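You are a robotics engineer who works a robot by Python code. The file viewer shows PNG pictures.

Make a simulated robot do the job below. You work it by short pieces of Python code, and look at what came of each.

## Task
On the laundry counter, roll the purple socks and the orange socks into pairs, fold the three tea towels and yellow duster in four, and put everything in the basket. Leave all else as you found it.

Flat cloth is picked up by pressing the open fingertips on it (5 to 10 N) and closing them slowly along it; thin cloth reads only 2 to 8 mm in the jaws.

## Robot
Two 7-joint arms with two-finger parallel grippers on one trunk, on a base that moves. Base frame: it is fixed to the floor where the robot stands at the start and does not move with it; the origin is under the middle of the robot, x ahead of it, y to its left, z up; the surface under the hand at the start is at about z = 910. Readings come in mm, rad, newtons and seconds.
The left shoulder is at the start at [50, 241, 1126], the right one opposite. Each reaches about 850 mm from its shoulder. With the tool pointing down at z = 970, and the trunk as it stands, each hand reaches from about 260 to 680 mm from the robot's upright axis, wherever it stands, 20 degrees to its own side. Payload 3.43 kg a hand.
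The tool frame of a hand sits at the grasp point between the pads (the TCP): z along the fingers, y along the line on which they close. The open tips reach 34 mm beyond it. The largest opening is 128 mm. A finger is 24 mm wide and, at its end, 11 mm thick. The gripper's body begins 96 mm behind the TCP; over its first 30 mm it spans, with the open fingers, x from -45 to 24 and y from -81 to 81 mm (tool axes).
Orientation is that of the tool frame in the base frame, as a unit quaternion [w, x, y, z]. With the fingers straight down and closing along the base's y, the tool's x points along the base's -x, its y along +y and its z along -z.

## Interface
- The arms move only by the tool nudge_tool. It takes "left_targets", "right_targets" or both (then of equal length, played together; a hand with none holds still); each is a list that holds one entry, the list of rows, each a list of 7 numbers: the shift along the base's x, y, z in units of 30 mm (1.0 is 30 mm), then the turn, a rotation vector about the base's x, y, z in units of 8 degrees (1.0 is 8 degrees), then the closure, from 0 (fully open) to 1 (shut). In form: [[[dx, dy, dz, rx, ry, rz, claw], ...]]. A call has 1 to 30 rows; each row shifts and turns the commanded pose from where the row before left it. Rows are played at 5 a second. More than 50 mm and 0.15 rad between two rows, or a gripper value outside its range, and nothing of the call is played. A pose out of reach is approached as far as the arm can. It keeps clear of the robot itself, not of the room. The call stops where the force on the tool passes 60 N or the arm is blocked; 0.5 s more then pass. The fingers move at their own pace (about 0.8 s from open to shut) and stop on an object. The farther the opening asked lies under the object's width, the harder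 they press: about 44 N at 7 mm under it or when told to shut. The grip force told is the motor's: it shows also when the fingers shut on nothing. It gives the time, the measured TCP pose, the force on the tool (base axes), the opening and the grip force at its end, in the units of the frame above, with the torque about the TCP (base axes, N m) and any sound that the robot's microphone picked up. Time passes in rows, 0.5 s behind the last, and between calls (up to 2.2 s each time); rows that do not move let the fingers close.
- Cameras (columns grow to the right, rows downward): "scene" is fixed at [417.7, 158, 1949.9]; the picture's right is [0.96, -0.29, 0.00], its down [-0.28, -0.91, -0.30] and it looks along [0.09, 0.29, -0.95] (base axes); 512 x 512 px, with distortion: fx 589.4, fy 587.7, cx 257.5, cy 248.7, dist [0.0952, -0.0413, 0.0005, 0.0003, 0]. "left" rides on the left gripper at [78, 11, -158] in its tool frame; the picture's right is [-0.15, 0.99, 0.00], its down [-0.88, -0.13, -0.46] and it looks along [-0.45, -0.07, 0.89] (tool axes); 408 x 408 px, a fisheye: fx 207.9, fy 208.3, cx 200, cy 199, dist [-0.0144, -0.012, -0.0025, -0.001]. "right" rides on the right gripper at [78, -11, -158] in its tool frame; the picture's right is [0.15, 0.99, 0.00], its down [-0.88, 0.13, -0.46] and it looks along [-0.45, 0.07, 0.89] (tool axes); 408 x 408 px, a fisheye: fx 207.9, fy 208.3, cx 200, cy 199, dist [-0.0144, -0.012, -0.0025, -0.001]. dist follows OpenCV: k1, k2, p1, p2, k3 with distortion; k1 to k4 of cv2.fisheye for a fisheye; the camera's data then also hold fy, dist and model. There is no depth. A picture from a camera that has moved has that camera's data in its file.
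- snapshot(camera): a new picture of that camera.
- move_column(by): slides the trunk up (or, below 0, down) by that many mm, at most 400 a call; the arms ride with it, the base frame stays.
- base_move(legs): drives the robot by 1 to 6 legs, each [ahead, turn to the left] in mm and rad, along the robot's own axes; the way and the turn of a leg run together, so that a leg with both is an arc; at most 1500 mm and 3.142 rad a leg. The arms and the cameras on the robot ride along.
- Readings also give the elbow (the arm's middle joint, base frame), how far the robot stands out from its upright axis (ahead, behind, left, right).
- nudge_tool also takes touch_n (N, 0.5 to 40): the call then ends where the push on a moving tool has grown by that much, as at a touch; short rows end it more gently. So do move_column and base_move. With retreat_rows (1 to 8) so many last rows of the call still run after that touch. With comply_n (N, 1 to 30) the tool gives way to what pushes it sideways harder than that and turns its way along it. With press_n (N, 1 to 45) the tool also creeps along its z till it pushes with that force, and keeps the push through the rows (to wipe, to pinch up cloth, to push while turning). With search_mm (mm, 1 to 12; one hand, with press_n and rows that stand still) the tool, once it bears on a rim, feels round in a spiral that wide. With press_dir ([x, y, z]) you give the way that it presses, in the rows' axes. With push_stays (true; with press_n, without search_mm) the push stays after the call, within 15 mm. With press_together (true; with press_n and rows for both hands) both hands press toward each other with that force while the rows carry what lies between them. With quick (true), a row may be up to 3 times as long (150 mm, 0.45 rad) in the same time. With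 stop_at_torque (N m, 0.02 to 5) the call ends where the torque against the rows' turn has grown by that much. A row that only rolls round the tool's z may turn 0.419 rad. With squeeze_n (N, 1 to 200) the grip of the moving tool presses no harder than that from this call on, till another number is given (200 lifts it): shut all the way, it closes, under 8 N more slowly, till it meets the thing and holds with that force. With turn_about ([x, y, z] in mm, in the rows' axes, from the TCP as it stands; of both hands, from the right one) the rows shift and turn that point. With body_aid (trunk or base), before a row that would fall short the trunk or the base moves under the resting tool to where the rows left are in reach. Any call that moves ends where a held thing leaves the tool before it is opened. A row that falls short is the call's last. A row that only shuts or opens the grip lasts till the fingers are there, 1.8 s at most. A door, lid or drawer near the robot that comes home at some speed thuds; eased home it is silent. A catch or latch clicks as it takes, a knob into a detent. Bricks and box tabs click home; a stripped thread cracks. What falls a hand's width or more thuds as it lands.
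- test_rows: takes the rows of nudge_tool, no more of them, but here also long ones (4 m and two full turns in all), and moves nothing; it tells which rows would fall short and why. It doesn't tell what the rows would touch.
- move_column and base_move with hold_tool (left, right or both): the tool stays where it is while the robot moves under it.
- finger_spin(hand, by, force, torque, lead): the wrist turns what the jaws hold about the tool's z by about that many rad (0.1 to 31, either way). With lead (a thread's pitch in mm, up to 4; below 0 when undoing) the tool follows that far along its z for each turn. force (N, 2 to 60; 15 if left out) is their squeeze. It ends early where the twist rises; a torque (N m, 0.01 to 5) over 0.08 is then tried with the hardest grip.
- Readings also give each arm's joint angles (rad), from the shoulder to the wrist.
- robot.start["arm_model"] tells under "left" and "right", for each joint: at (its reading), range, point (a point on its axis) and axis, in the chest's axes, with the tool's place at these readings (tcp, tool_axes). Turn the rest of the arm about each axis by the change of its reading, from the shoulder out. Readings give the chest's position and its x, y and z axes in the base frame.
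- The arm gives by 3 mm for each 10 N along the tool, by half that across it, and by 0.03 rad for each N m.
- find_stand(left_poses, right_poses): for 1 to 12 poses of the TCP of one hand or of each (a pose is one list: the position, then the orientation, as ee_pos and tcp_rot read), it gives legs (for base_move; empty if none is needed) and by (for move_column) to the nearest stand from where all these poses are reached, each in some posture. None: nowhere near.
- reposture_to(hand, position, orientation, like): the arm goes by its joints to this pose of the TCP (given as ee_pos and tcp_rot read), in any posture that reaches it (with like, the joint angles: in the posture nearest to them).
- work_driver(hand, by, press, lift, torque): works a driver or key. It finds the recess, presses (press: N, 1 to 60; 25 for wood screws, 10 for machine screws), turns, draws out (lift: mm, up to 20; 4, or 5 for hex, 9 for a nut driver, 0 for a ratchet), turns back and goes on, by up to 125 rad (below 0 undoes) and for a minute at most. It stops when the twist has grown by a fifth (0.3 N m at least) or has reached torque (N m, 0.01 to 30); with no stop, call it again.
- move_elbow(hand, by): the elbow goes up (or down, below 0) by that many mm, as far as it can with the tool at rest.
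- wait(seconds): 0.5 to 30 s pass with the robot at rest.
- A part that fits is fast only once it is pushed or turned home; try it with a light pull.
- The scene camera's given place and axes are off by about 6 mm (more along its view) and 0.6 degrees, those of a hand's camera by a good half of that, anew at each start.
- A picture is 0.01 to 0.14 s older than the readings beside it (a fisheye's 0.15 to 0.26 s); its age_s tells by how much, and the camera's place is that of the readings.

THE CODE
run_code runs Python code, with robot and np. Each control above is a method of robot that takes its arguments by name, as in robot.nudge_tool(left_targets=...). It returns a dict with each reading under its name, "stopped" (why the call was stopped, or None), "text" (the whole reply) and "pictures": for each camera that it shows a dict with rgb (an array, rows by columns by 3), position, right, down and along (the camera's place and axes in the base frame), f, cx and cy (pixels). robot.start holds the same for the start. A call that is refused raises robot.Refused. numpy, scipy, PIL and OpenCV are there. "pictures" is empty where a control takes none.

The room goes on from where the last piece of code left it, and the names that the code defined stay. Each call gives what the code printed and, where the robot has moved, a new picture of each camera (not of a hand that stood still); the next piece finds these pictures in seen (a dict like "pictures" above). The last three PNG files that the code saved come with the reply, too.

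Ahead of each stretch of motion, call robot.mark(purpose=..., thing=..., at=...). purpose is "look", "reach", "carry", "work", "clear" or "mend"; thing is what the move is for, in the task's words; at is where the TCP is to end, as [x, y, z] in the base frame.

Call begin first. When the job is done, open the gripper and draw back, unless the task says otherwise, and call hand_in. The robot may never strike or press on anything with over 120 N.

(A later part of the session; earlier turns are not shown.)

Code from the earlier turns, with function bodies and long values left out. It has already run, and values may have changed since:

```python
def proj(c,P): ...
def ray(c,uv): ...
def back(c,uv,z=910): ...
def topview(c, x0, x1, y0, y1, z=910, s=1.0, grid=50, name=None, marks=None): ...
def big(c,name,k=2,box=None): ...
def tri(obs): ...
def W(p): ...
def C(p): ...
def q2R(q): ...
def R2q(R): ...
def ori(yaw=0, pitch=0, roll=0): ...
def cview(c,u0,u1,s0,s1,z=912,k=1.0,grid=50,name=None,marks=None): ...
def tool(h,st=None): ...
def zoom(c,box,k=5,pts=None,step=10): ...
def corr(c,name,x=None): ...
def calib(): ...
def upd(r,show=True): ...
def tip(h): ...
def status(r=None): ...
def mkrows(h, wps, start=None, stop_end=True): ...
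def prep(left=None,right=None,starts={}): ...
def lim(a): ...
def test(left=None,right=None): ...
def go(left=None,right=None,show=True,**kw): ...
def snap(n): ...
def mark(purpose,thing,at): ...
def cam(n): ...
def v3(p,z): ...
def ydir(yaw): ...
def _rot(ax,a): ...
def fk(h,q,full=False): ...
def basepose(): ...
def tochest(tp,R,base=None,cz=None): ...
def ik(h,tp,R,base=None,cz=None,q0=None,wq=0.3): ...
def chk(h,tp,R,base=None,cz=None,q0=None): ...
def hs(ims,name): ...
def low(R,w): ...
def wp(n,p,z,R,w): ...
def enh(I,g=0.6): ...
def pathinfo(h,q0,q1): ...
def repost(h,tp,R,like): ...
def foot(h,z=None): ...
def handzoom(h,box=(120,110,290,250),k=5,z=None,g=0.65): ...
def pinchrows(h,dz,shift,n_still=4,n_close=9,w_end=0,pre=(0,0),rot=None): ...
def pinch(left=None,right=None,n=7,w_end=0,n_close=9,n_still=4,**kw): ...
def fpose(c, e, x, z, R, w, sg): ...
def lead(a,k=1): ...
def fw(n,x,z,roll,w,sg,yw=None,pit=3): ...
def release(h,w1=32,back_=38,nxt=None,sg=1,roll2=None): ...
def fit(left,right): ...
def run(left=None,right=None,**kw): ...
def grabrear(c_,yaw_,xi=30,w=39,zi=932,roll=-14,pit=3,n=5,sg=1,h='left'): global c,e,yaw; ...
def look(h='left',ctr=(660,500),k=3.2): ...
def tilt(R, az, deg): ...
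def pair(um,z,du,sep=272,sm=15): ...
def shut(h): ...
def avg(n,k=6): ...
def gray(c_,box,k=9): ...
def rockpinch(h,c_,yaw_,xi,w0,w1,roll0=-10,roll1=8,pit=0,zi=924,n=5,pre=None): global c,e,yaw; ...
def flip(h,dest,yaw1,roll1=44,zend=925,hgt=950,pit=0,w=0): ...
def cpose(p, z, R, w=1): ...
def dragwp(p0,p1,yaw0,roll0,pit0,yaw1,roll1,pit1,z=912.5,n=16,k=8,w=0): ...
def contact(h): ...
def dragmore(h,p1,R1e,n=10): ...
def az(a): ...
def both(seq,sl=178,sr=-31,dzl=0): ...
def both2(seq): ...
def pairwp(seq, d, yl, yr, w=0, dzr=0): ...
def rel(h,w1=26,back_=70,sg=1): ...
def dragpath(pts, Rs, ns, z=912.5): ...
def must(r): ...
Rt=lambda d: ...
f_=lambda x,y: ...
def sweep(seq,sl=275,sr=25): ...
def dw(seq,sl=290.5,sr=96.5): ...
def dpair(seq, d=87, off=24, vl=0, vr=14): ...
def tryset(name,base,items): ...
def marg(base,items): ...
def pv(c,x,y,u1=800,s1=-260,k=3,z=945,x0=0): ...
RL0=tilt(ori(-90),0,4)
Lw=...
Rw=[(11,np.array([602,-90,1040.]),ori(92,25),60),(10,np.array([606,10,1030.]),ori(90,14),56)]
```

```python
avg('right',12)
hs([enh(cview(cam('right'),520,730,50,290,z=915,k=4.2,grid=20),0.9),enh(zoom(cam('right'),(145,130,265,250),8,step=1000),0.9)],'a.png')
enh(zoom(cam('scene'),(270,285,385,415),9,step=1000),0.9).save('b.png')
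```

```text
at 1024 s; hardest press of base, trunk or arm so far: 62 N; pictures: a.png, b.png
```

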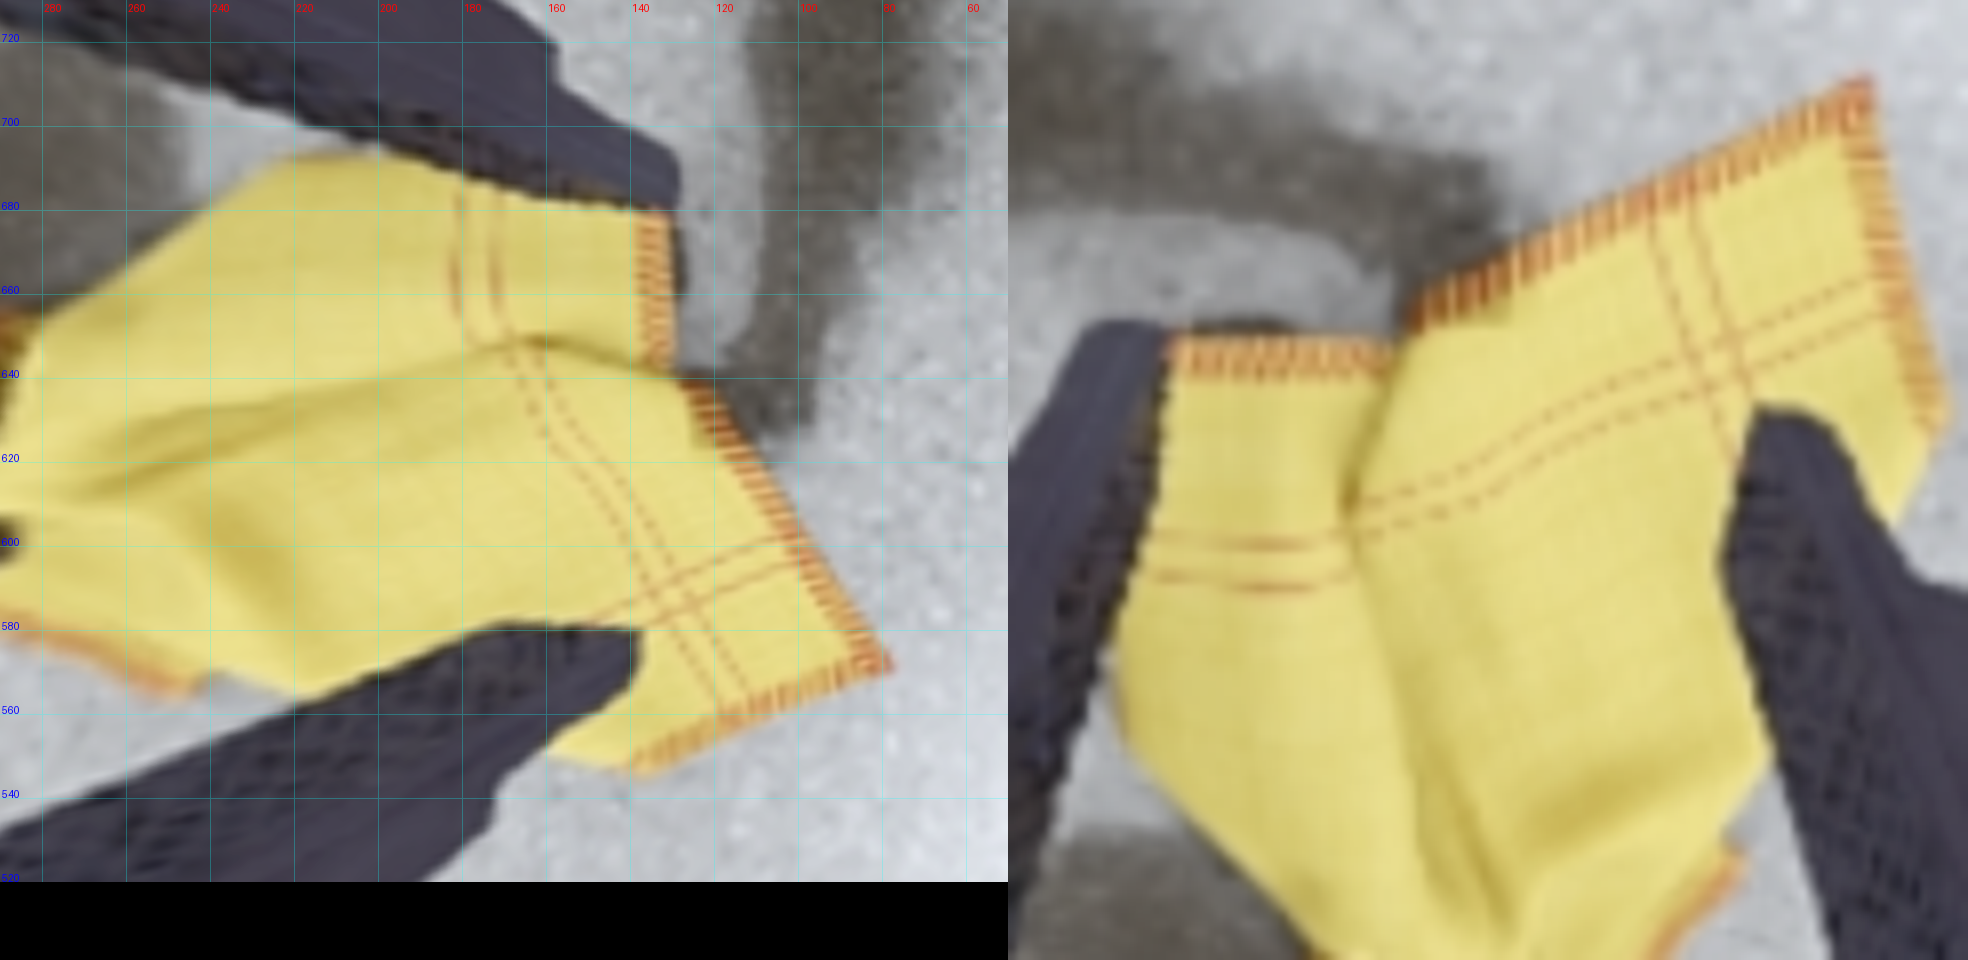

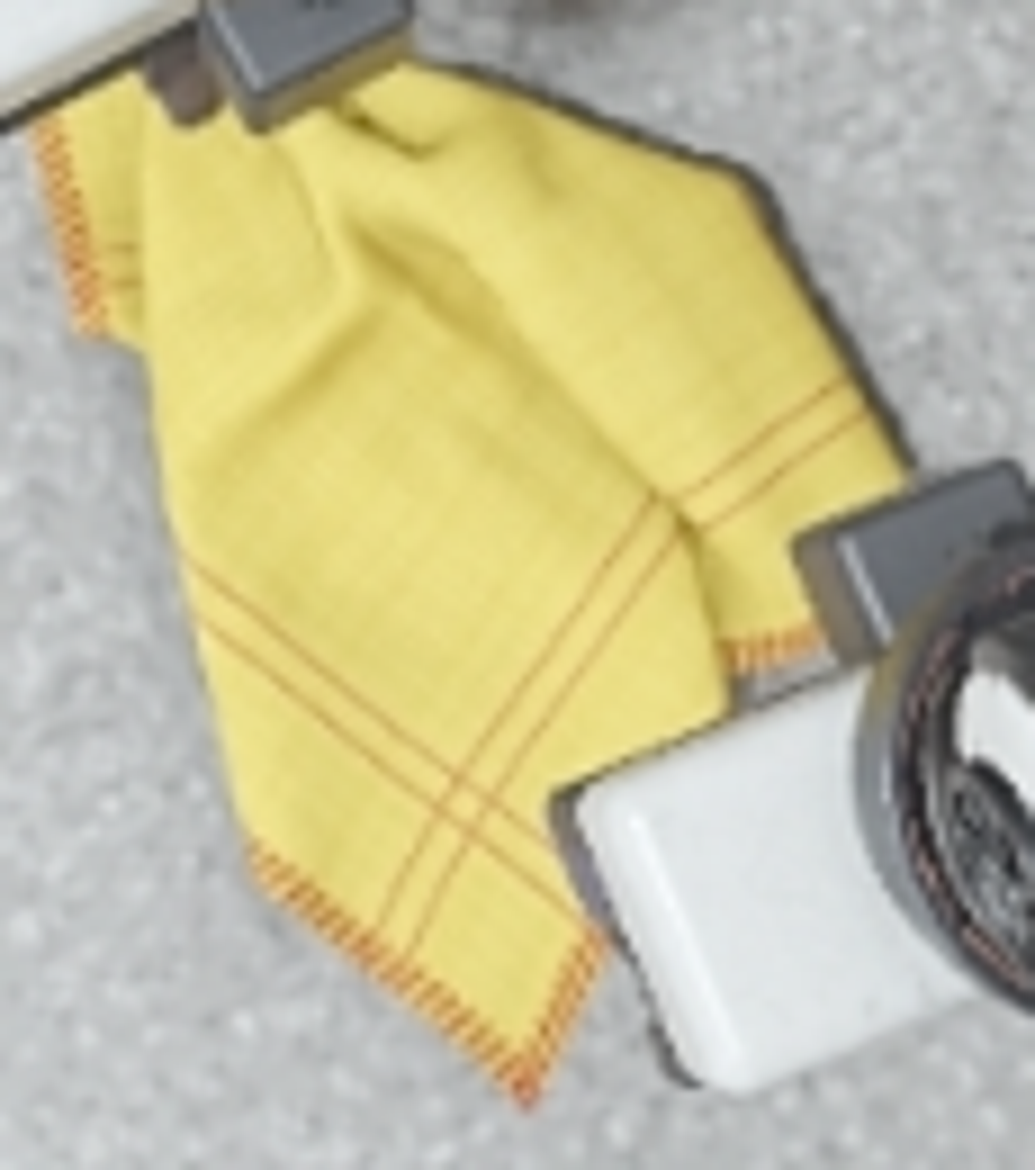

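```python
for hd in (26,34,38):
    chk('right',(667,146,914),ori(90,8),base=(149,-158,hd)); chk('left',(612,282,930),tilt(ori(-90),0,4),base=(149,-158,hd))
r=must(upd(robot.base_move(legs=[[0,float(np.radians(10))]],hold_tool='both')))
mark('mend','yellow duster',(667,146,914))
must(run(right=[(5,np.array([667,146,945.]),ori(91,8),36)]))
avg('right',10)
hs([enh(cview(cam('right'),600,730,90,240,z=917,k=6.5,grid=20,marks=C(foot('right',915))),0.9),enh(zoom(cam('right'),(145,130,265,250),7,step=1000),0.9)],'a.png')
```

```text
right [667 146 914] base (149, -158, 26) q [ 1.48 -0.13 -1.57  0.64  1.55 -1.37 -0.35] err 0.1
left [612 282 930] base (149, -158, 26) q [ 1.58  0.45 -1.71  1.08  1.63 -1.39 -1.4 ] err 0.0
right [667 146 914] base (149, -158, 34) q [ 1.47  0.16 -1.56  0.97  1.52 -1.37 -0.17] err 0.0
left [612 282 930] base (149, -158, 34) q [ 1.56  0.17 -1.69  0.79  1.65 -1.41 -1.55] err 0.0
right [667 146 914] base (149, -158, 38) q [ 1.47  0.29 -1.56  1.1   1.51 -1.37 -0.1 ] err 0.0
left [612 282 930] base (149, -158, 38) q [ 1.53  0.   -1.6   0.58  1.58 -1.45 -1.65] err 0.0
  | hardest press of base, trunk or arm so far: 62 N
  | stops so far: 3
left tip [611.  283.2 931. ] yaw/roll/pitch [-90.    3.5  -0.1] w 6.5 F [-0.3  1.  -1. ] g 23.7 q [ 1.55  0.1  -1.65  0.71  1.62 -1.44 -1.58]
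right tip [631.6 109.1 986. ] yaw/roll/pitch [85.   0.1  8.1] w 70.2 F [-0.8  1.6 -0.1] g 0.0 q [ 1.58  0.39 -1.52  1.4   1.55 -1.49  0.16]
t 1026.2 base [ 152. -157.] 35.8 chest z 1230.0
  | right joints allow a turn about the tool's z of: [3.142, -2.793]
  | hardest press of base, trunk or arm so far: 62 N
  | stops so far: 3
left tip [611.1 283.1 931.1] yaw/roll/pitch [-90.    3.5  -0.1] w 6.5 F [-0.1  1.  -1.4] g 23.4 q [ 1.55  0.1  -1.65  0.71  1.62 -1.44 -1.58]
right tip [666.5 145.5 944.8] yaw/roll/pitch [91.   0.1  8. ] w 35.6 F [-1.5 -0.1  0.4] g 0.1 q [ 1.51  0.24 -1.52  1.07  1.53 -1.44 -0.14]
t 1027.7 base [ 152. -157.] 35.8 chest z 1230.0
at 1028 s; hardest press of base, trunk or arm so far: 62 N; pictures: scene, right, a.png
```

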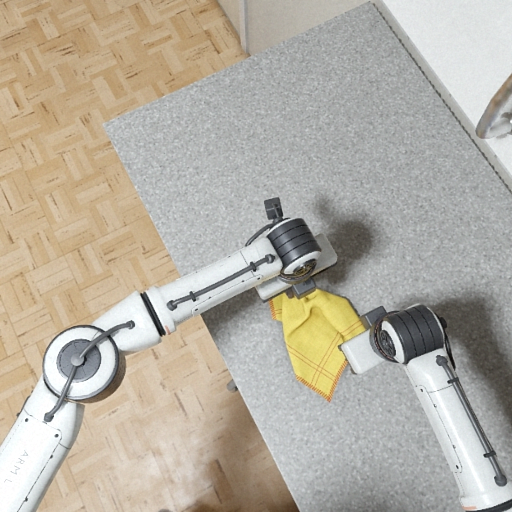

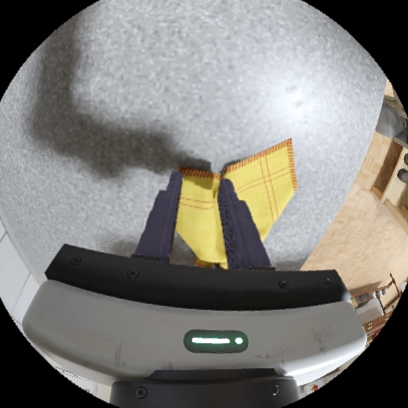

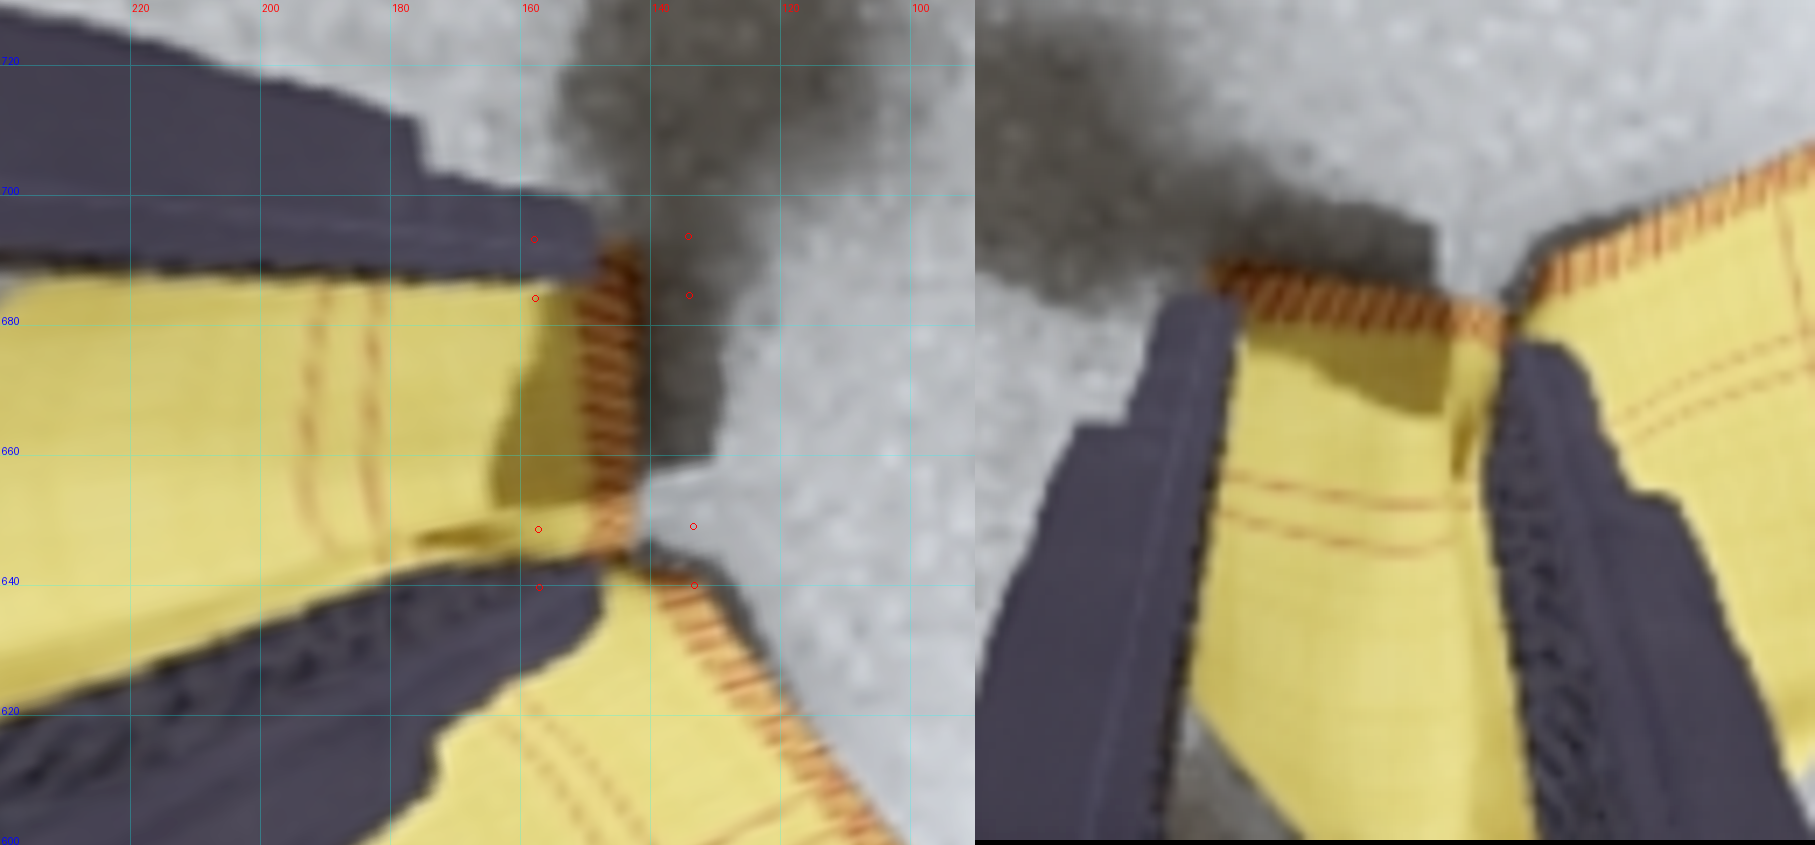

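```python
must(run(right=[(4,np.array([665.5,159,924.]),ori(91,6),33)],show=False))
r=pinch(right=(-9,(0,0)),n=6,n_still=3,n_close=7)
avg('right',8); A=enh(zoom(cam('right'),(145,130,285,250),7,step=1000),0.9)
must(run(right=[(3,np.array([664,157,935.]),None,0),(4,np.array([655,140,965.]),ori(95,6),0)],left=[(3,np.array([611,283,936.]),None,0),(4,np.array([611,283,965.]),tilt(ori(-85),0,4),0)]))
avg('right',8); avg('scene',6)
hs([A,enh(zoom(cam('right'),(145,130,285,250),7,step=1000),0.9)],'a.png')
enh(zoom(cam('scene'),(260,275,395,420),7,step=1000),0.9).save('b.png')
```

```text
| right joints allow a turn about the tool's z of: [3.142, -2.793]
  | hardest press of base, trunk or arm so far: 62 N
  | stops so far: 3
left tip [610.7 283.  931.4] yaw/roll/pitch [-90.    3.6  -0.1] w 6.5 F [ 0.3  0.4 -0.3] g 23.6 q [ 1.55  0.1  -1.65  0.71  1.62 -1.44 -1.58]
right tip [665.7 160.  913.7] yaw/roll/pitch [90.9 -0.4  6.1] w 4.2 F [-0.5 -0.1  5. ] g 11.5 q [ 1.47  0.14 -1.54  0.92  1.49 -1.42 -0.18]
t 1036.9 base [ 152. -157.] 35.9 chest z 1230.0
  | left joints allow a turn about the tool's z of: [1.396, -4.538]
  | right joints allow a turn about the tool's z of: [3.142, -2.793]
  | hardest press of base, trunk or arm so far: 62 N
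  | stops so far: 3
left tip [611.4 282.8 965.3] yaw/roll/pitch [-85.    3.8   0.6] w 6.5 F [-1.1  1.4 -2.7] g 23.3 q [ 1.6   0.11 -1.62  0.73  1.63 -1.49 -1.49]
right tip [655.1 139.  961.7] yaw/roll/pitch [95.2  0.6  5.9] w 3.9 F [ 0.3  1.6 -0.5] g 10.9 q [ 1.53  0.23 -1.49  1.08  1.53 -1.52 -0.19]
t 1038.8 base [ 152. -157.] 35.8 chest z 1230.0
at 1039 s; hardest press of base, trunk or arm so far: 62 N; pictures: scene, right, left, a.png, b.png
```

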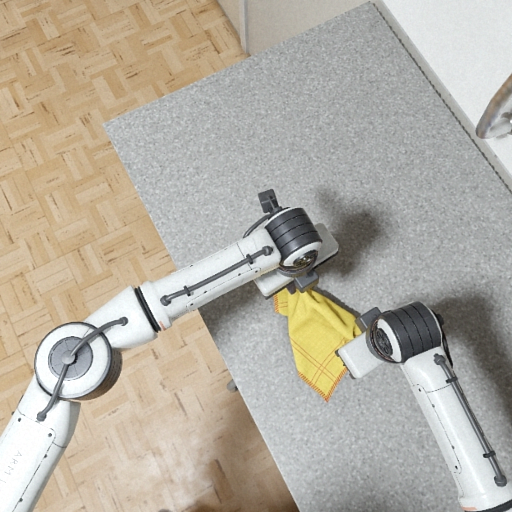

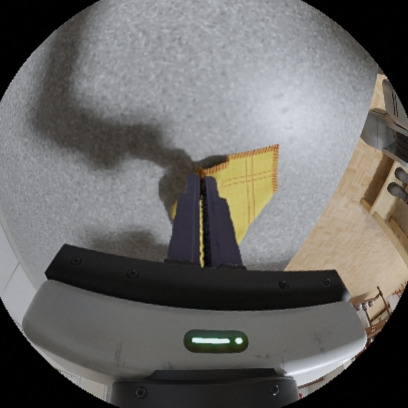

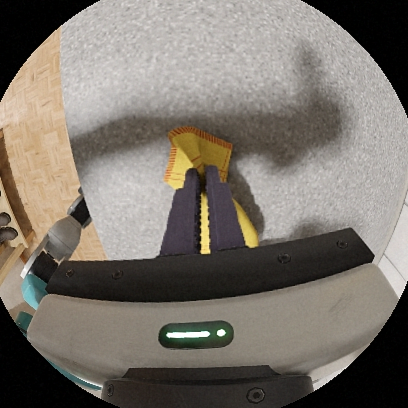

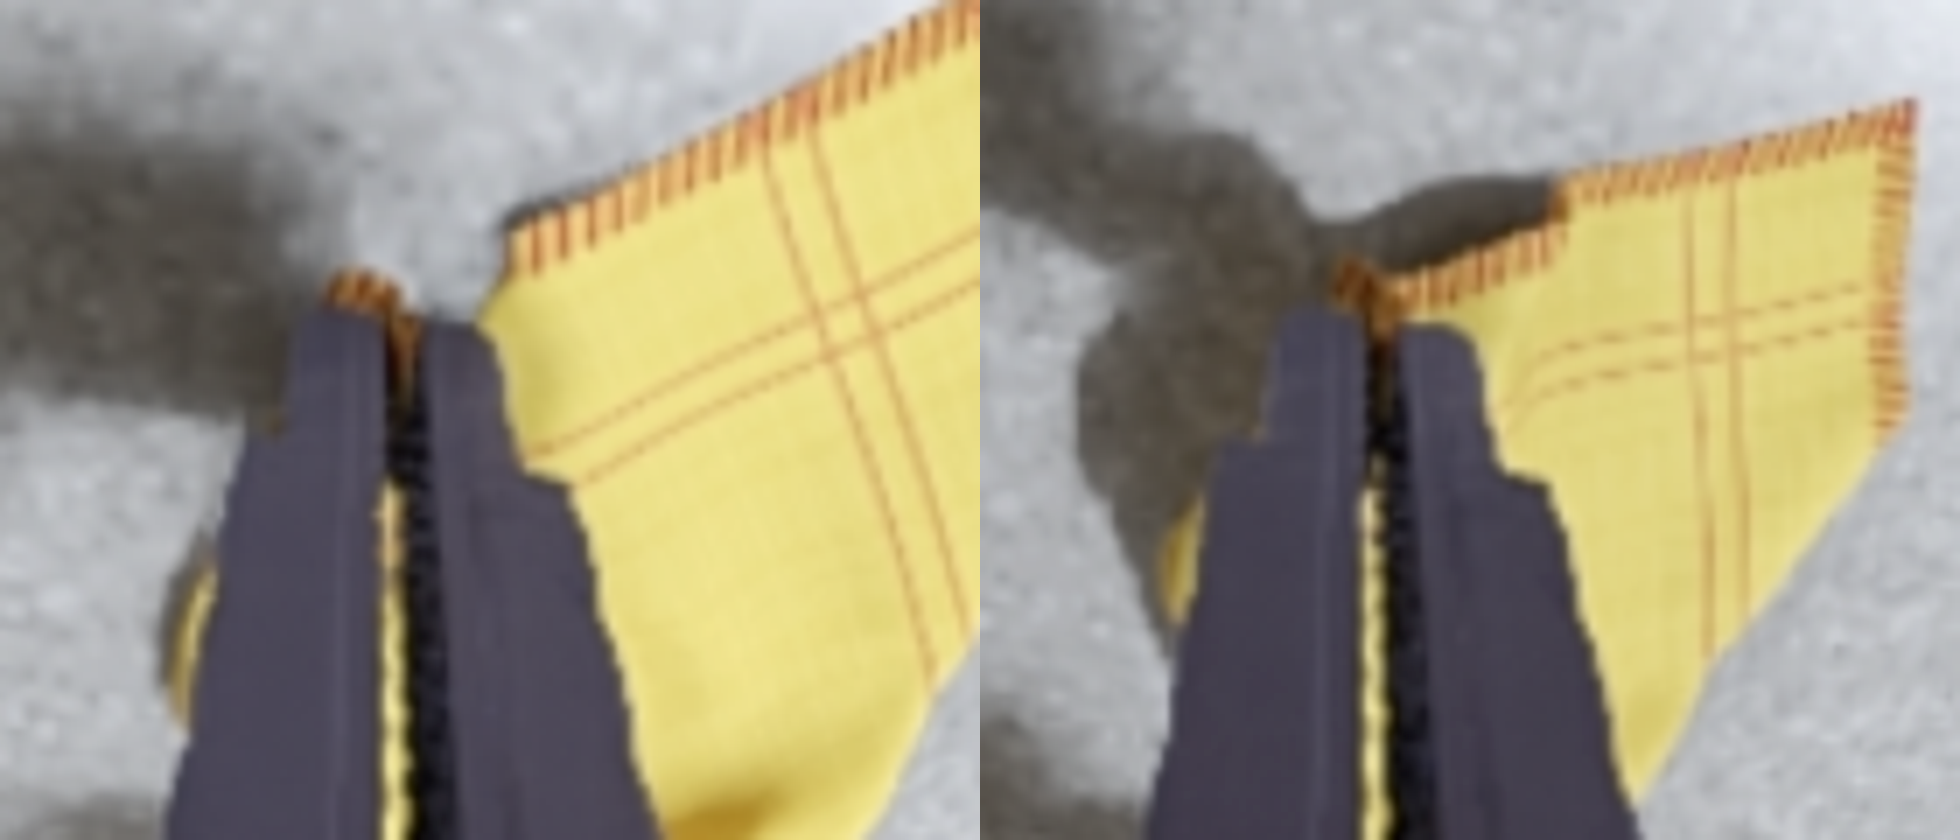

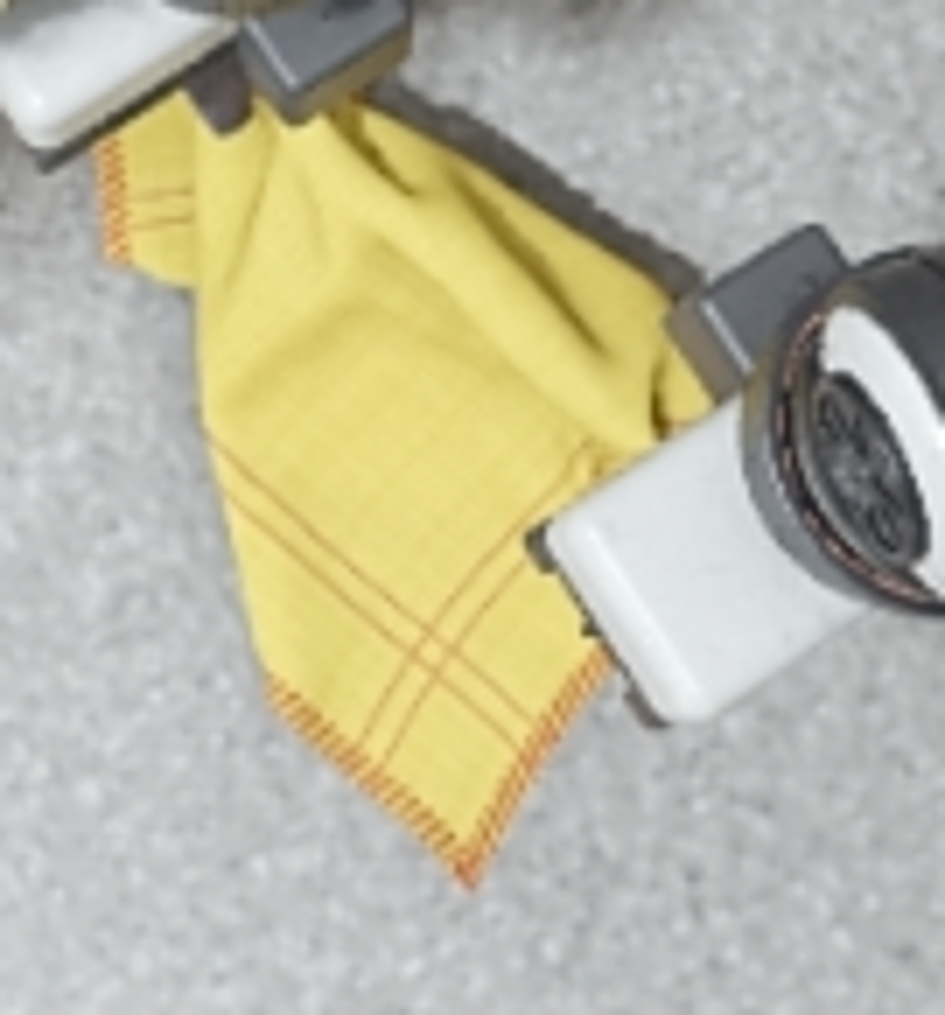

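```python
def showik(Lw,Rw):
    for a,b in zip(Lw,Rw):
        ql,el=ik('left',a[1],a[2]); qr,er=ik('right',b[1],b[2])
        print(np.round(a[1]),'q2 %.2f q4 %.2f e %.1f |'%(ql[1],ql[3],el),np.round(b[1]),'q2 %.2f q4 %.2f e %.1f'%(qr[1],qr[3],er))
L1,R1=pairwp([(5,632,200,1020,102,20,6)],158,-180,0)
L2,R2=pairwp([(6,650,180,1085,96,20,12)],170,-180,0)
showik(L1+L2,R1+R2)
mark('mend','yellow duster',(650,180,1085))
must(run(left=L1+L2,right=R1+R2))
robot.wait(seconds=0.6)
avg('right',8); avg('left',8); avg('scene',6)
hs([enh(zoom(cam('left'),(130,110,270,250),7,step=1000),0.9),enh(zoom(cam('right'),(130,110,270,250),7,step=1000),0.9)],'a.png')
enh(zoom(cam('scene'),(260,255,435,440),5,step=1000),0.9).save('b.png')
```

```text
[ 616.  277. 1020.] q2 0.13 q4 0.82 e 0.0 | [ 648.  123. 1020.] q2 0.23 q4 1.20 e 0.0
[ 641.  265. 1085.] q2 0.10 q4 0.80 e 0.0 | [ 659.   95. 1085.] q2 0.33 q4 1.37 e 0.0
  | left joints allow a turn about the tool's z of: [1.571, -4.363]
  | right joints allow a turn about the tool's z of: [2.967, -2.967]
  | hardest press of base, trunk or arm so far: 62 N
  | stops so far: 3
left tip [ 641.3  264.3 1084.8] yaw/roll/pitch [-84.2  11.9  -3.1] w 6.2 F [-0.5 -2.6 -0.8] g 23.5 q [ 1.78  0.09 -1.56  0.8   1.61 -1.54 -1.38]
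right tip [ 659.4   96.2 1085.3] yaw/roll/pitch [ 95.8 -11.7   3. ] w 3.9 F [-1.3  3.  -0.6] g 11.3 q [ 1.76  0.34 -1.47  1.37  1.51 -1.71 -0.03]
t 1041.4 base [ 152. -157.] 35.8 chest z 1230.6
at 1042 s; hardest press of base, trunk or arm so far: 62 N; pictures: scene, right, left, a.png, b.png
```

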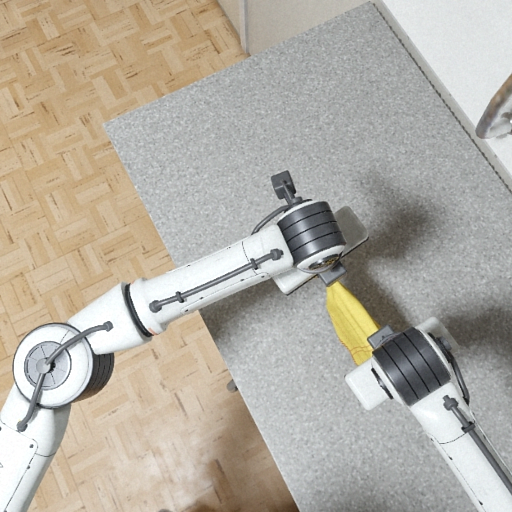

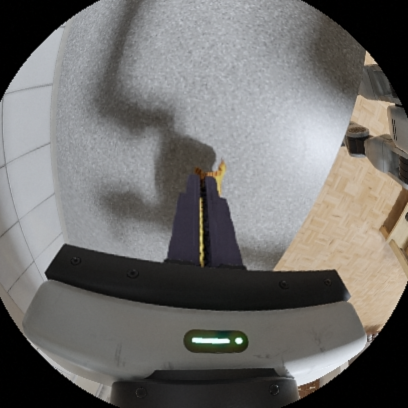

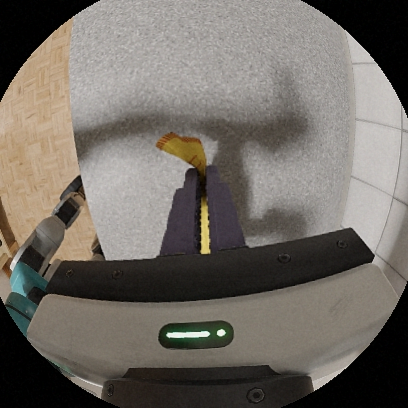

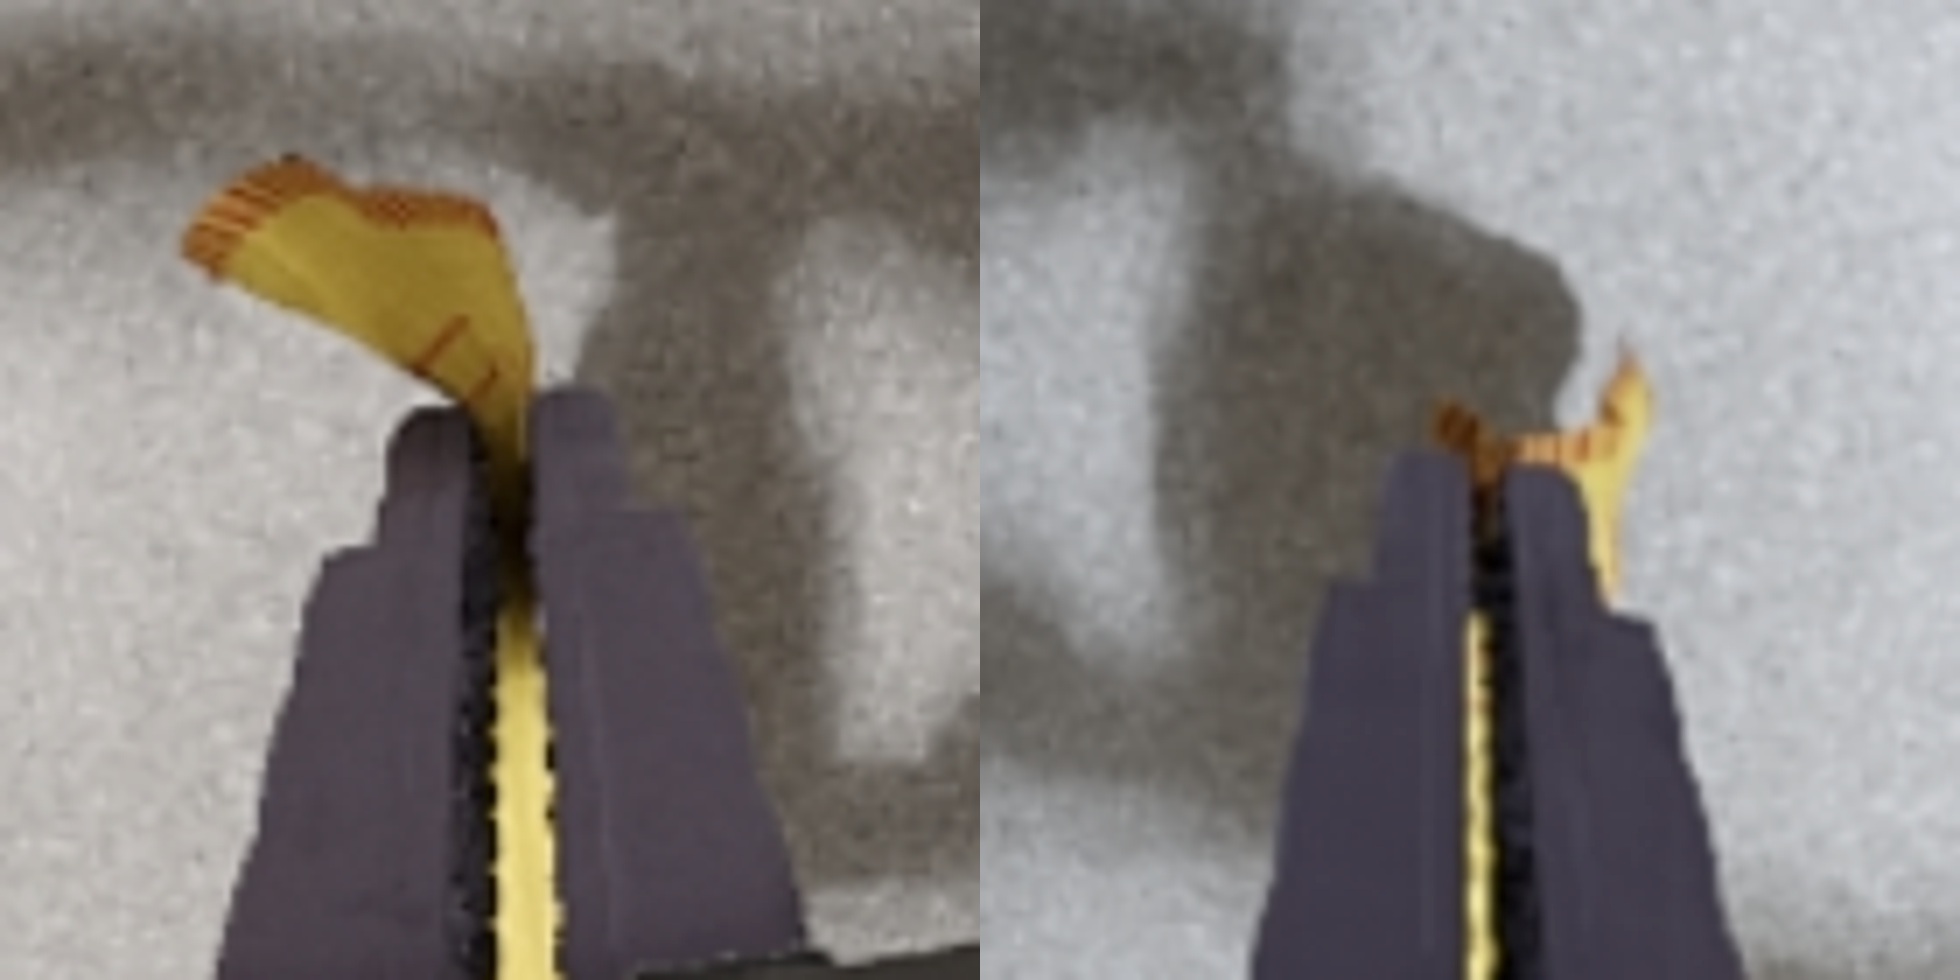

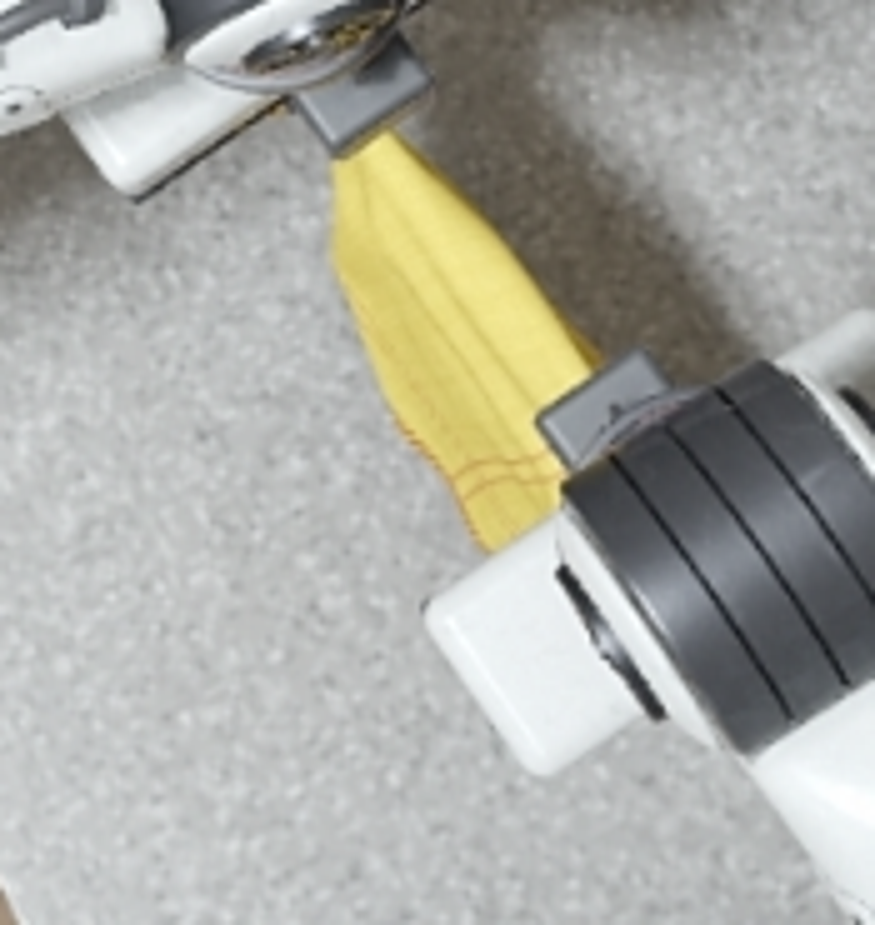

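```python
d=163; S=150
seq=[(5,700,S+8,1040,92,10,16),(3,682,S,1016,90,5,16),(3,647,S,1001,90,3,17),(3,618,S,977,90,0,19),(3,595,S,947,90,0,21),(2,581,S,930,90,0,22),(3,566,S,922,90,0,22)]
Lw,Rw=pairwp(seq,d,-180,0); showik(Lw,Rw)
mark('work','yellow duster',(566,S,922))
must(run(left=Lw,right=Rw))
avg('right',8); avg('left',8); avg('scene',6)
hs([enh(cview(cam('left'),520,730,140,330,z=915,k=4.5,grid=20),0.8),enh(cview(cam('right'),520,730,10,200,z=915,k=4.5,grid=20),0.8)],'a.png')
enh(cview(cam('scene'),500,730,10,330,z=915,k=4,grid=20),0.9).save('b.png')
```

```text
[ 697.  239. 1040.] q2 -0.08 q4 0.56 e 0.0 | [ 703.   77. 1040.] q2 0.40 q4 1.40 e 0.0
[ 682.  232. 1016.] q2 0.04 q4 0.78 e 0.0 | [ 682.   68. 1016.] q2 0.41 q4 1.49 e 0.0
[ 647.  232. 1001.] q2 0.22 q4 1.10 e 0.0 | [ 647.   68. 1001.] q2 0.38 q4 1.60 e 0.0
[618. 232. 977.] q2 0.36 q4 1.33 e 0.0 | [618.  68. 977.] q2 0.34 q4 1.67 e 0.0
[595. 232. 947.] q2 0.46 q4 1.49 e 0.0 | [595.  68. 947.] q2 0.30 q4 1.73 e 0.0
[581. 232. 930.] q2 0.51 q4 1.57 e 0.0 | [581.  68. 930.] q2 0.27 q4 1.75 e 0.0
[566. 232. 922.] q2 0.55 q4 1.63 e 0.0 | [566.  68. 922.] q2 0.24 q4 1.77 e 0.0
  | left joints allow a turn about the tool's z of: [1.92, -4.189]
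  | right joints allow a turn about the tool's z of: [2.618, -3.665]
  | hardest press of base, trunk or arm so far: 62 N
  | stops so far: 3
left tip [565.9 232.2 922.4] yaw/roll/pitch [-90.1  21.8  -0.1] w 6.0 F [-0.5  0.6  0.2] g 22.0 q [ 1.52  0.54 -1.68  1.62  1.33 -1.1  -1.06]
right tip [565.4  68.1 921.7] yaw/roll/pitch [ 89.8 -22.3   0.2] w 3.9 F [ 0.2 -0.6 -0.9] g 11.0 q [ 1.53  0.25 -1.72  1.78  1.18 -1.64  0.61]
t 1047.0 base [ 152. -157.] 35.8 chest z 1232.3
at 1047 s; hardest press of base, trunk or arm so far: 62 N; pictures: scene, right, left, a.png, b.png
```

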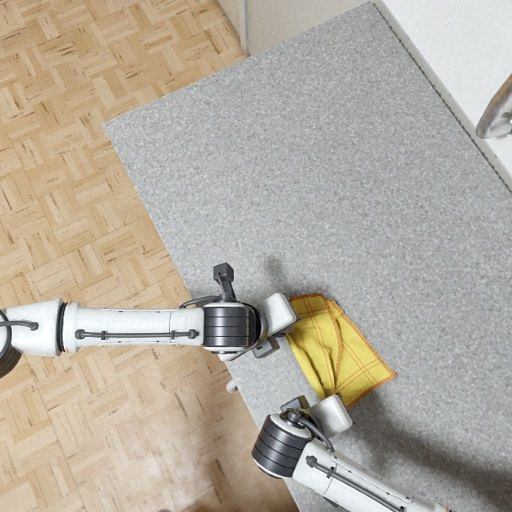

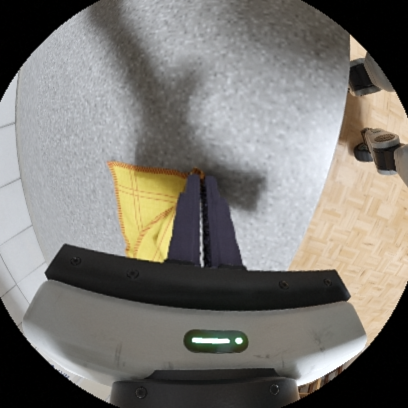

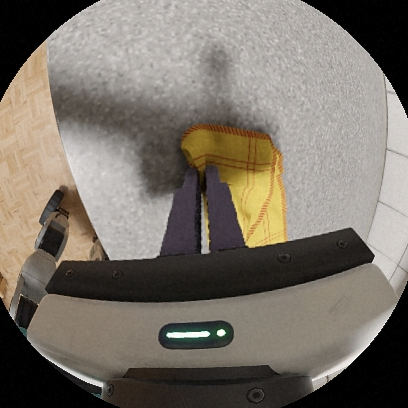

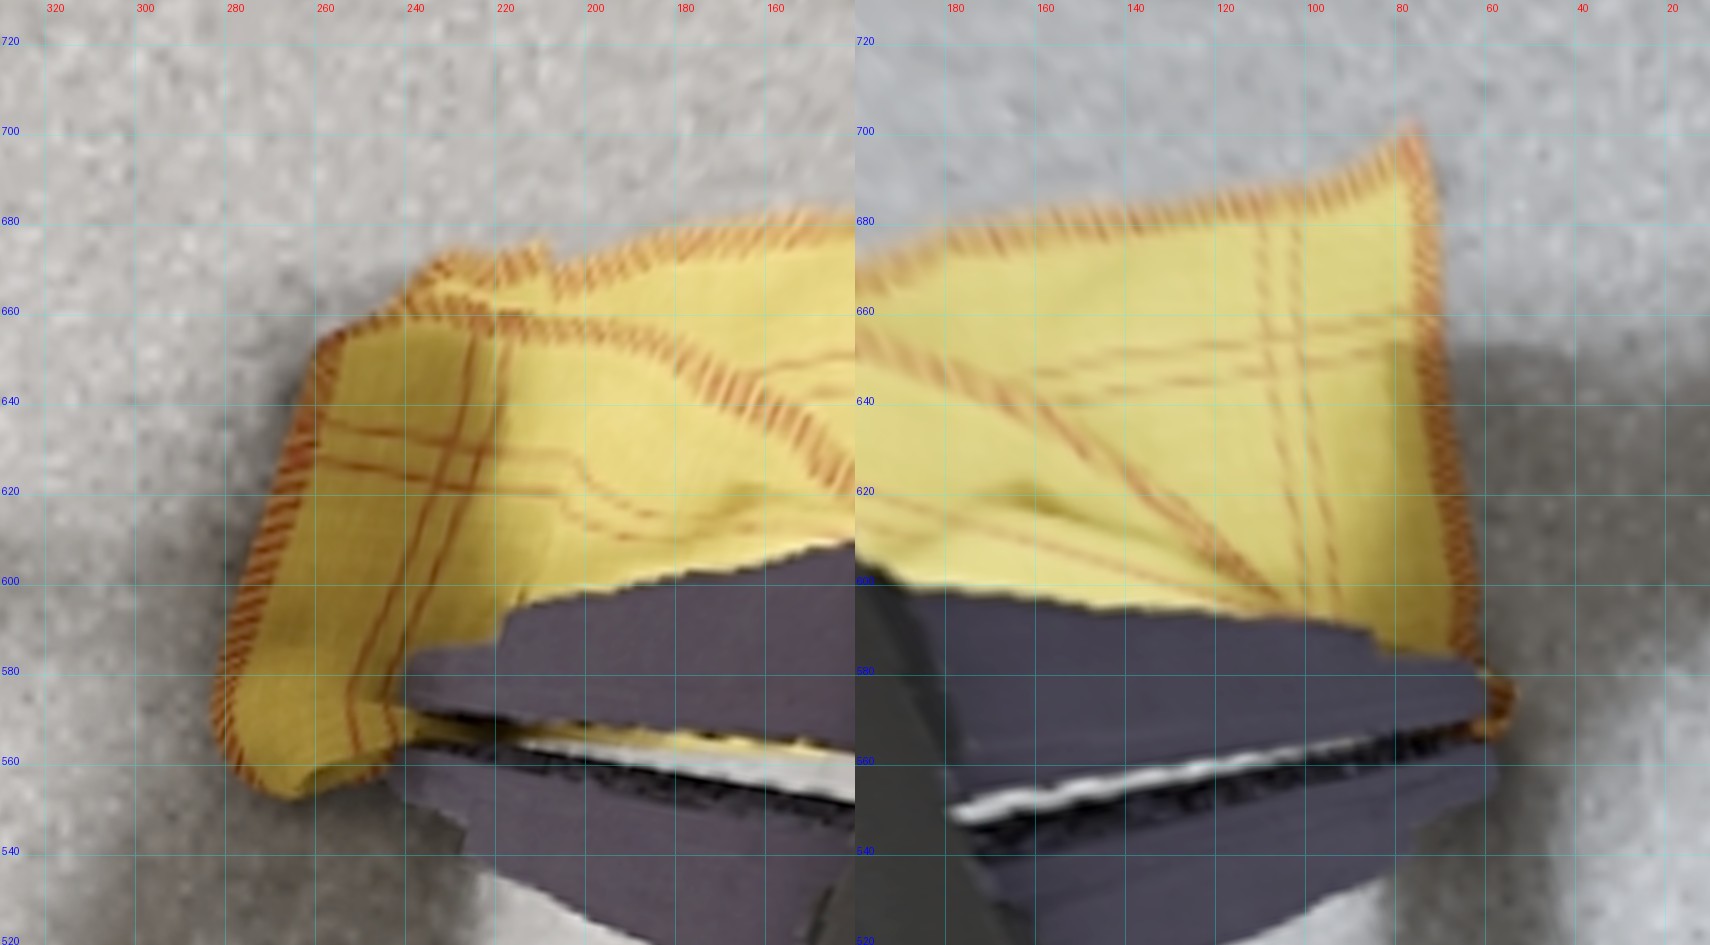

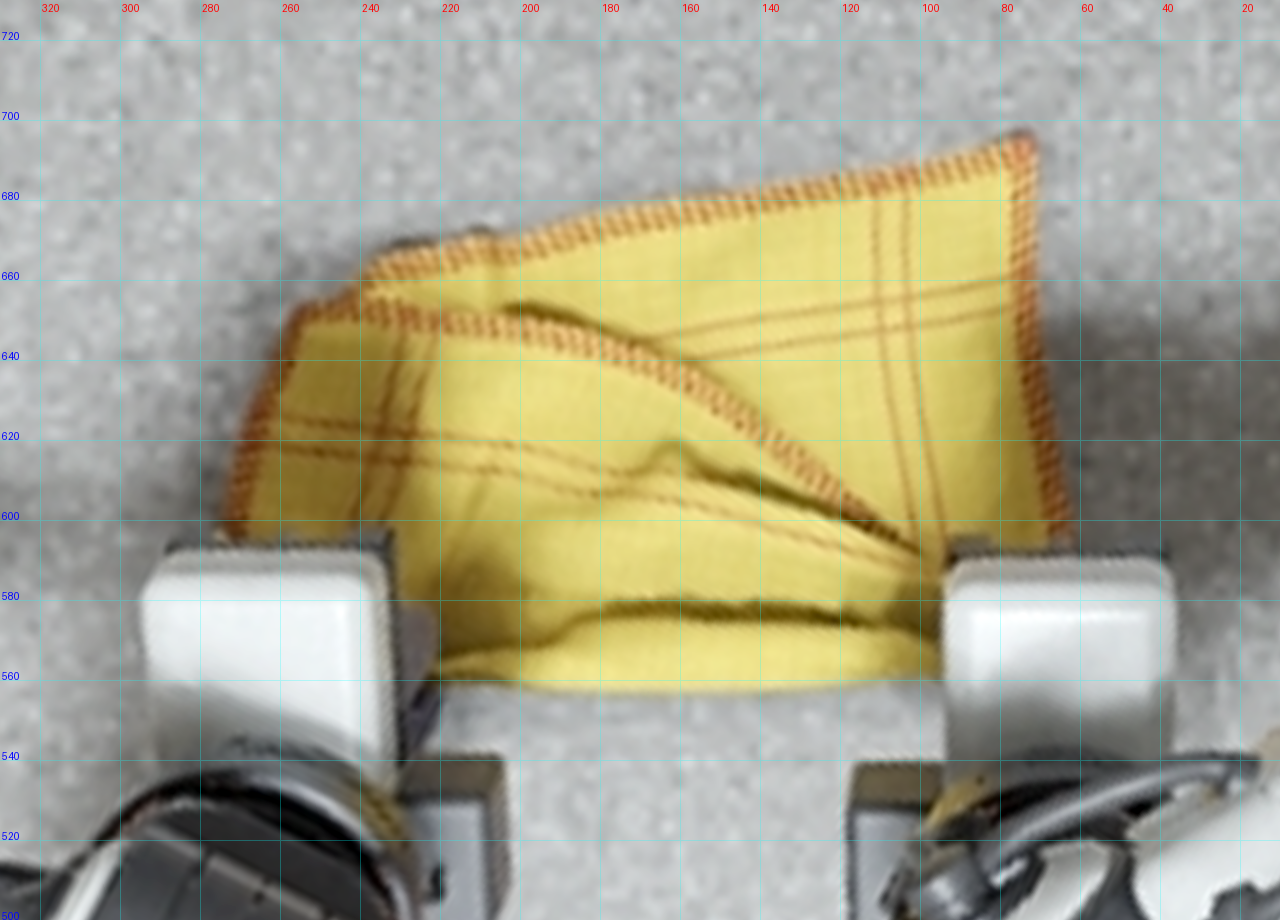

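```python
mark('mend','yellow duster',(575,60,985))
Rw=rel('right',28,60,-1); b=Rw[0][1]
Rw=[Rw[0],(3,b+[-12,-3,22],None,36),(4,np.array([570,55,985.]),tilt(ori(90,6),0,10),70)]
must(run(right=Rw))
avg('right',10); avg('scene',6)
hs([enh(cview(cam('right'),510,730,10,240,z=915,k=4.4,grid=20),0.9),enh(zoom(cam('right'),(110,120,250,260),7,step=1000),0.9)],'a.png')
enh(cview(cam('scene'),500,730,10,330,z=915,k=4,grid=20),0.9).save('b.png')
```

```text
| right joints allow a turn about the tool's z of: [2.618, -3.316]
  | hardest press of base, trunk or arm so far: 62 N
  | stops so far: 3
left tip [566.  232.3 922.5] yaw/roll/pitch [-90.1  21.8  -0.1] w 6.0 F [0.2 1.  0.5] g 21.9 q [ 1.52  0.54 -1.68  1.62  1.34 -1.1  -1.06]
right tip [569.9  55.1 985.1] yaw/roll/pitch [90.3 -9.8  5.8] w 69.7 F [-1.2 -1.1 -1.2] g 0.0 q [ 1.59  0.46 -1.53  1.85  1.4  -1.59  0.43]
t 1049.7 base [ 152. -157.] 35.8 chest z 1231.9
at 1050 s; hardest press of base, trunk or arm so far: 62 N; pictures: scene, right, a.png, b.png
```

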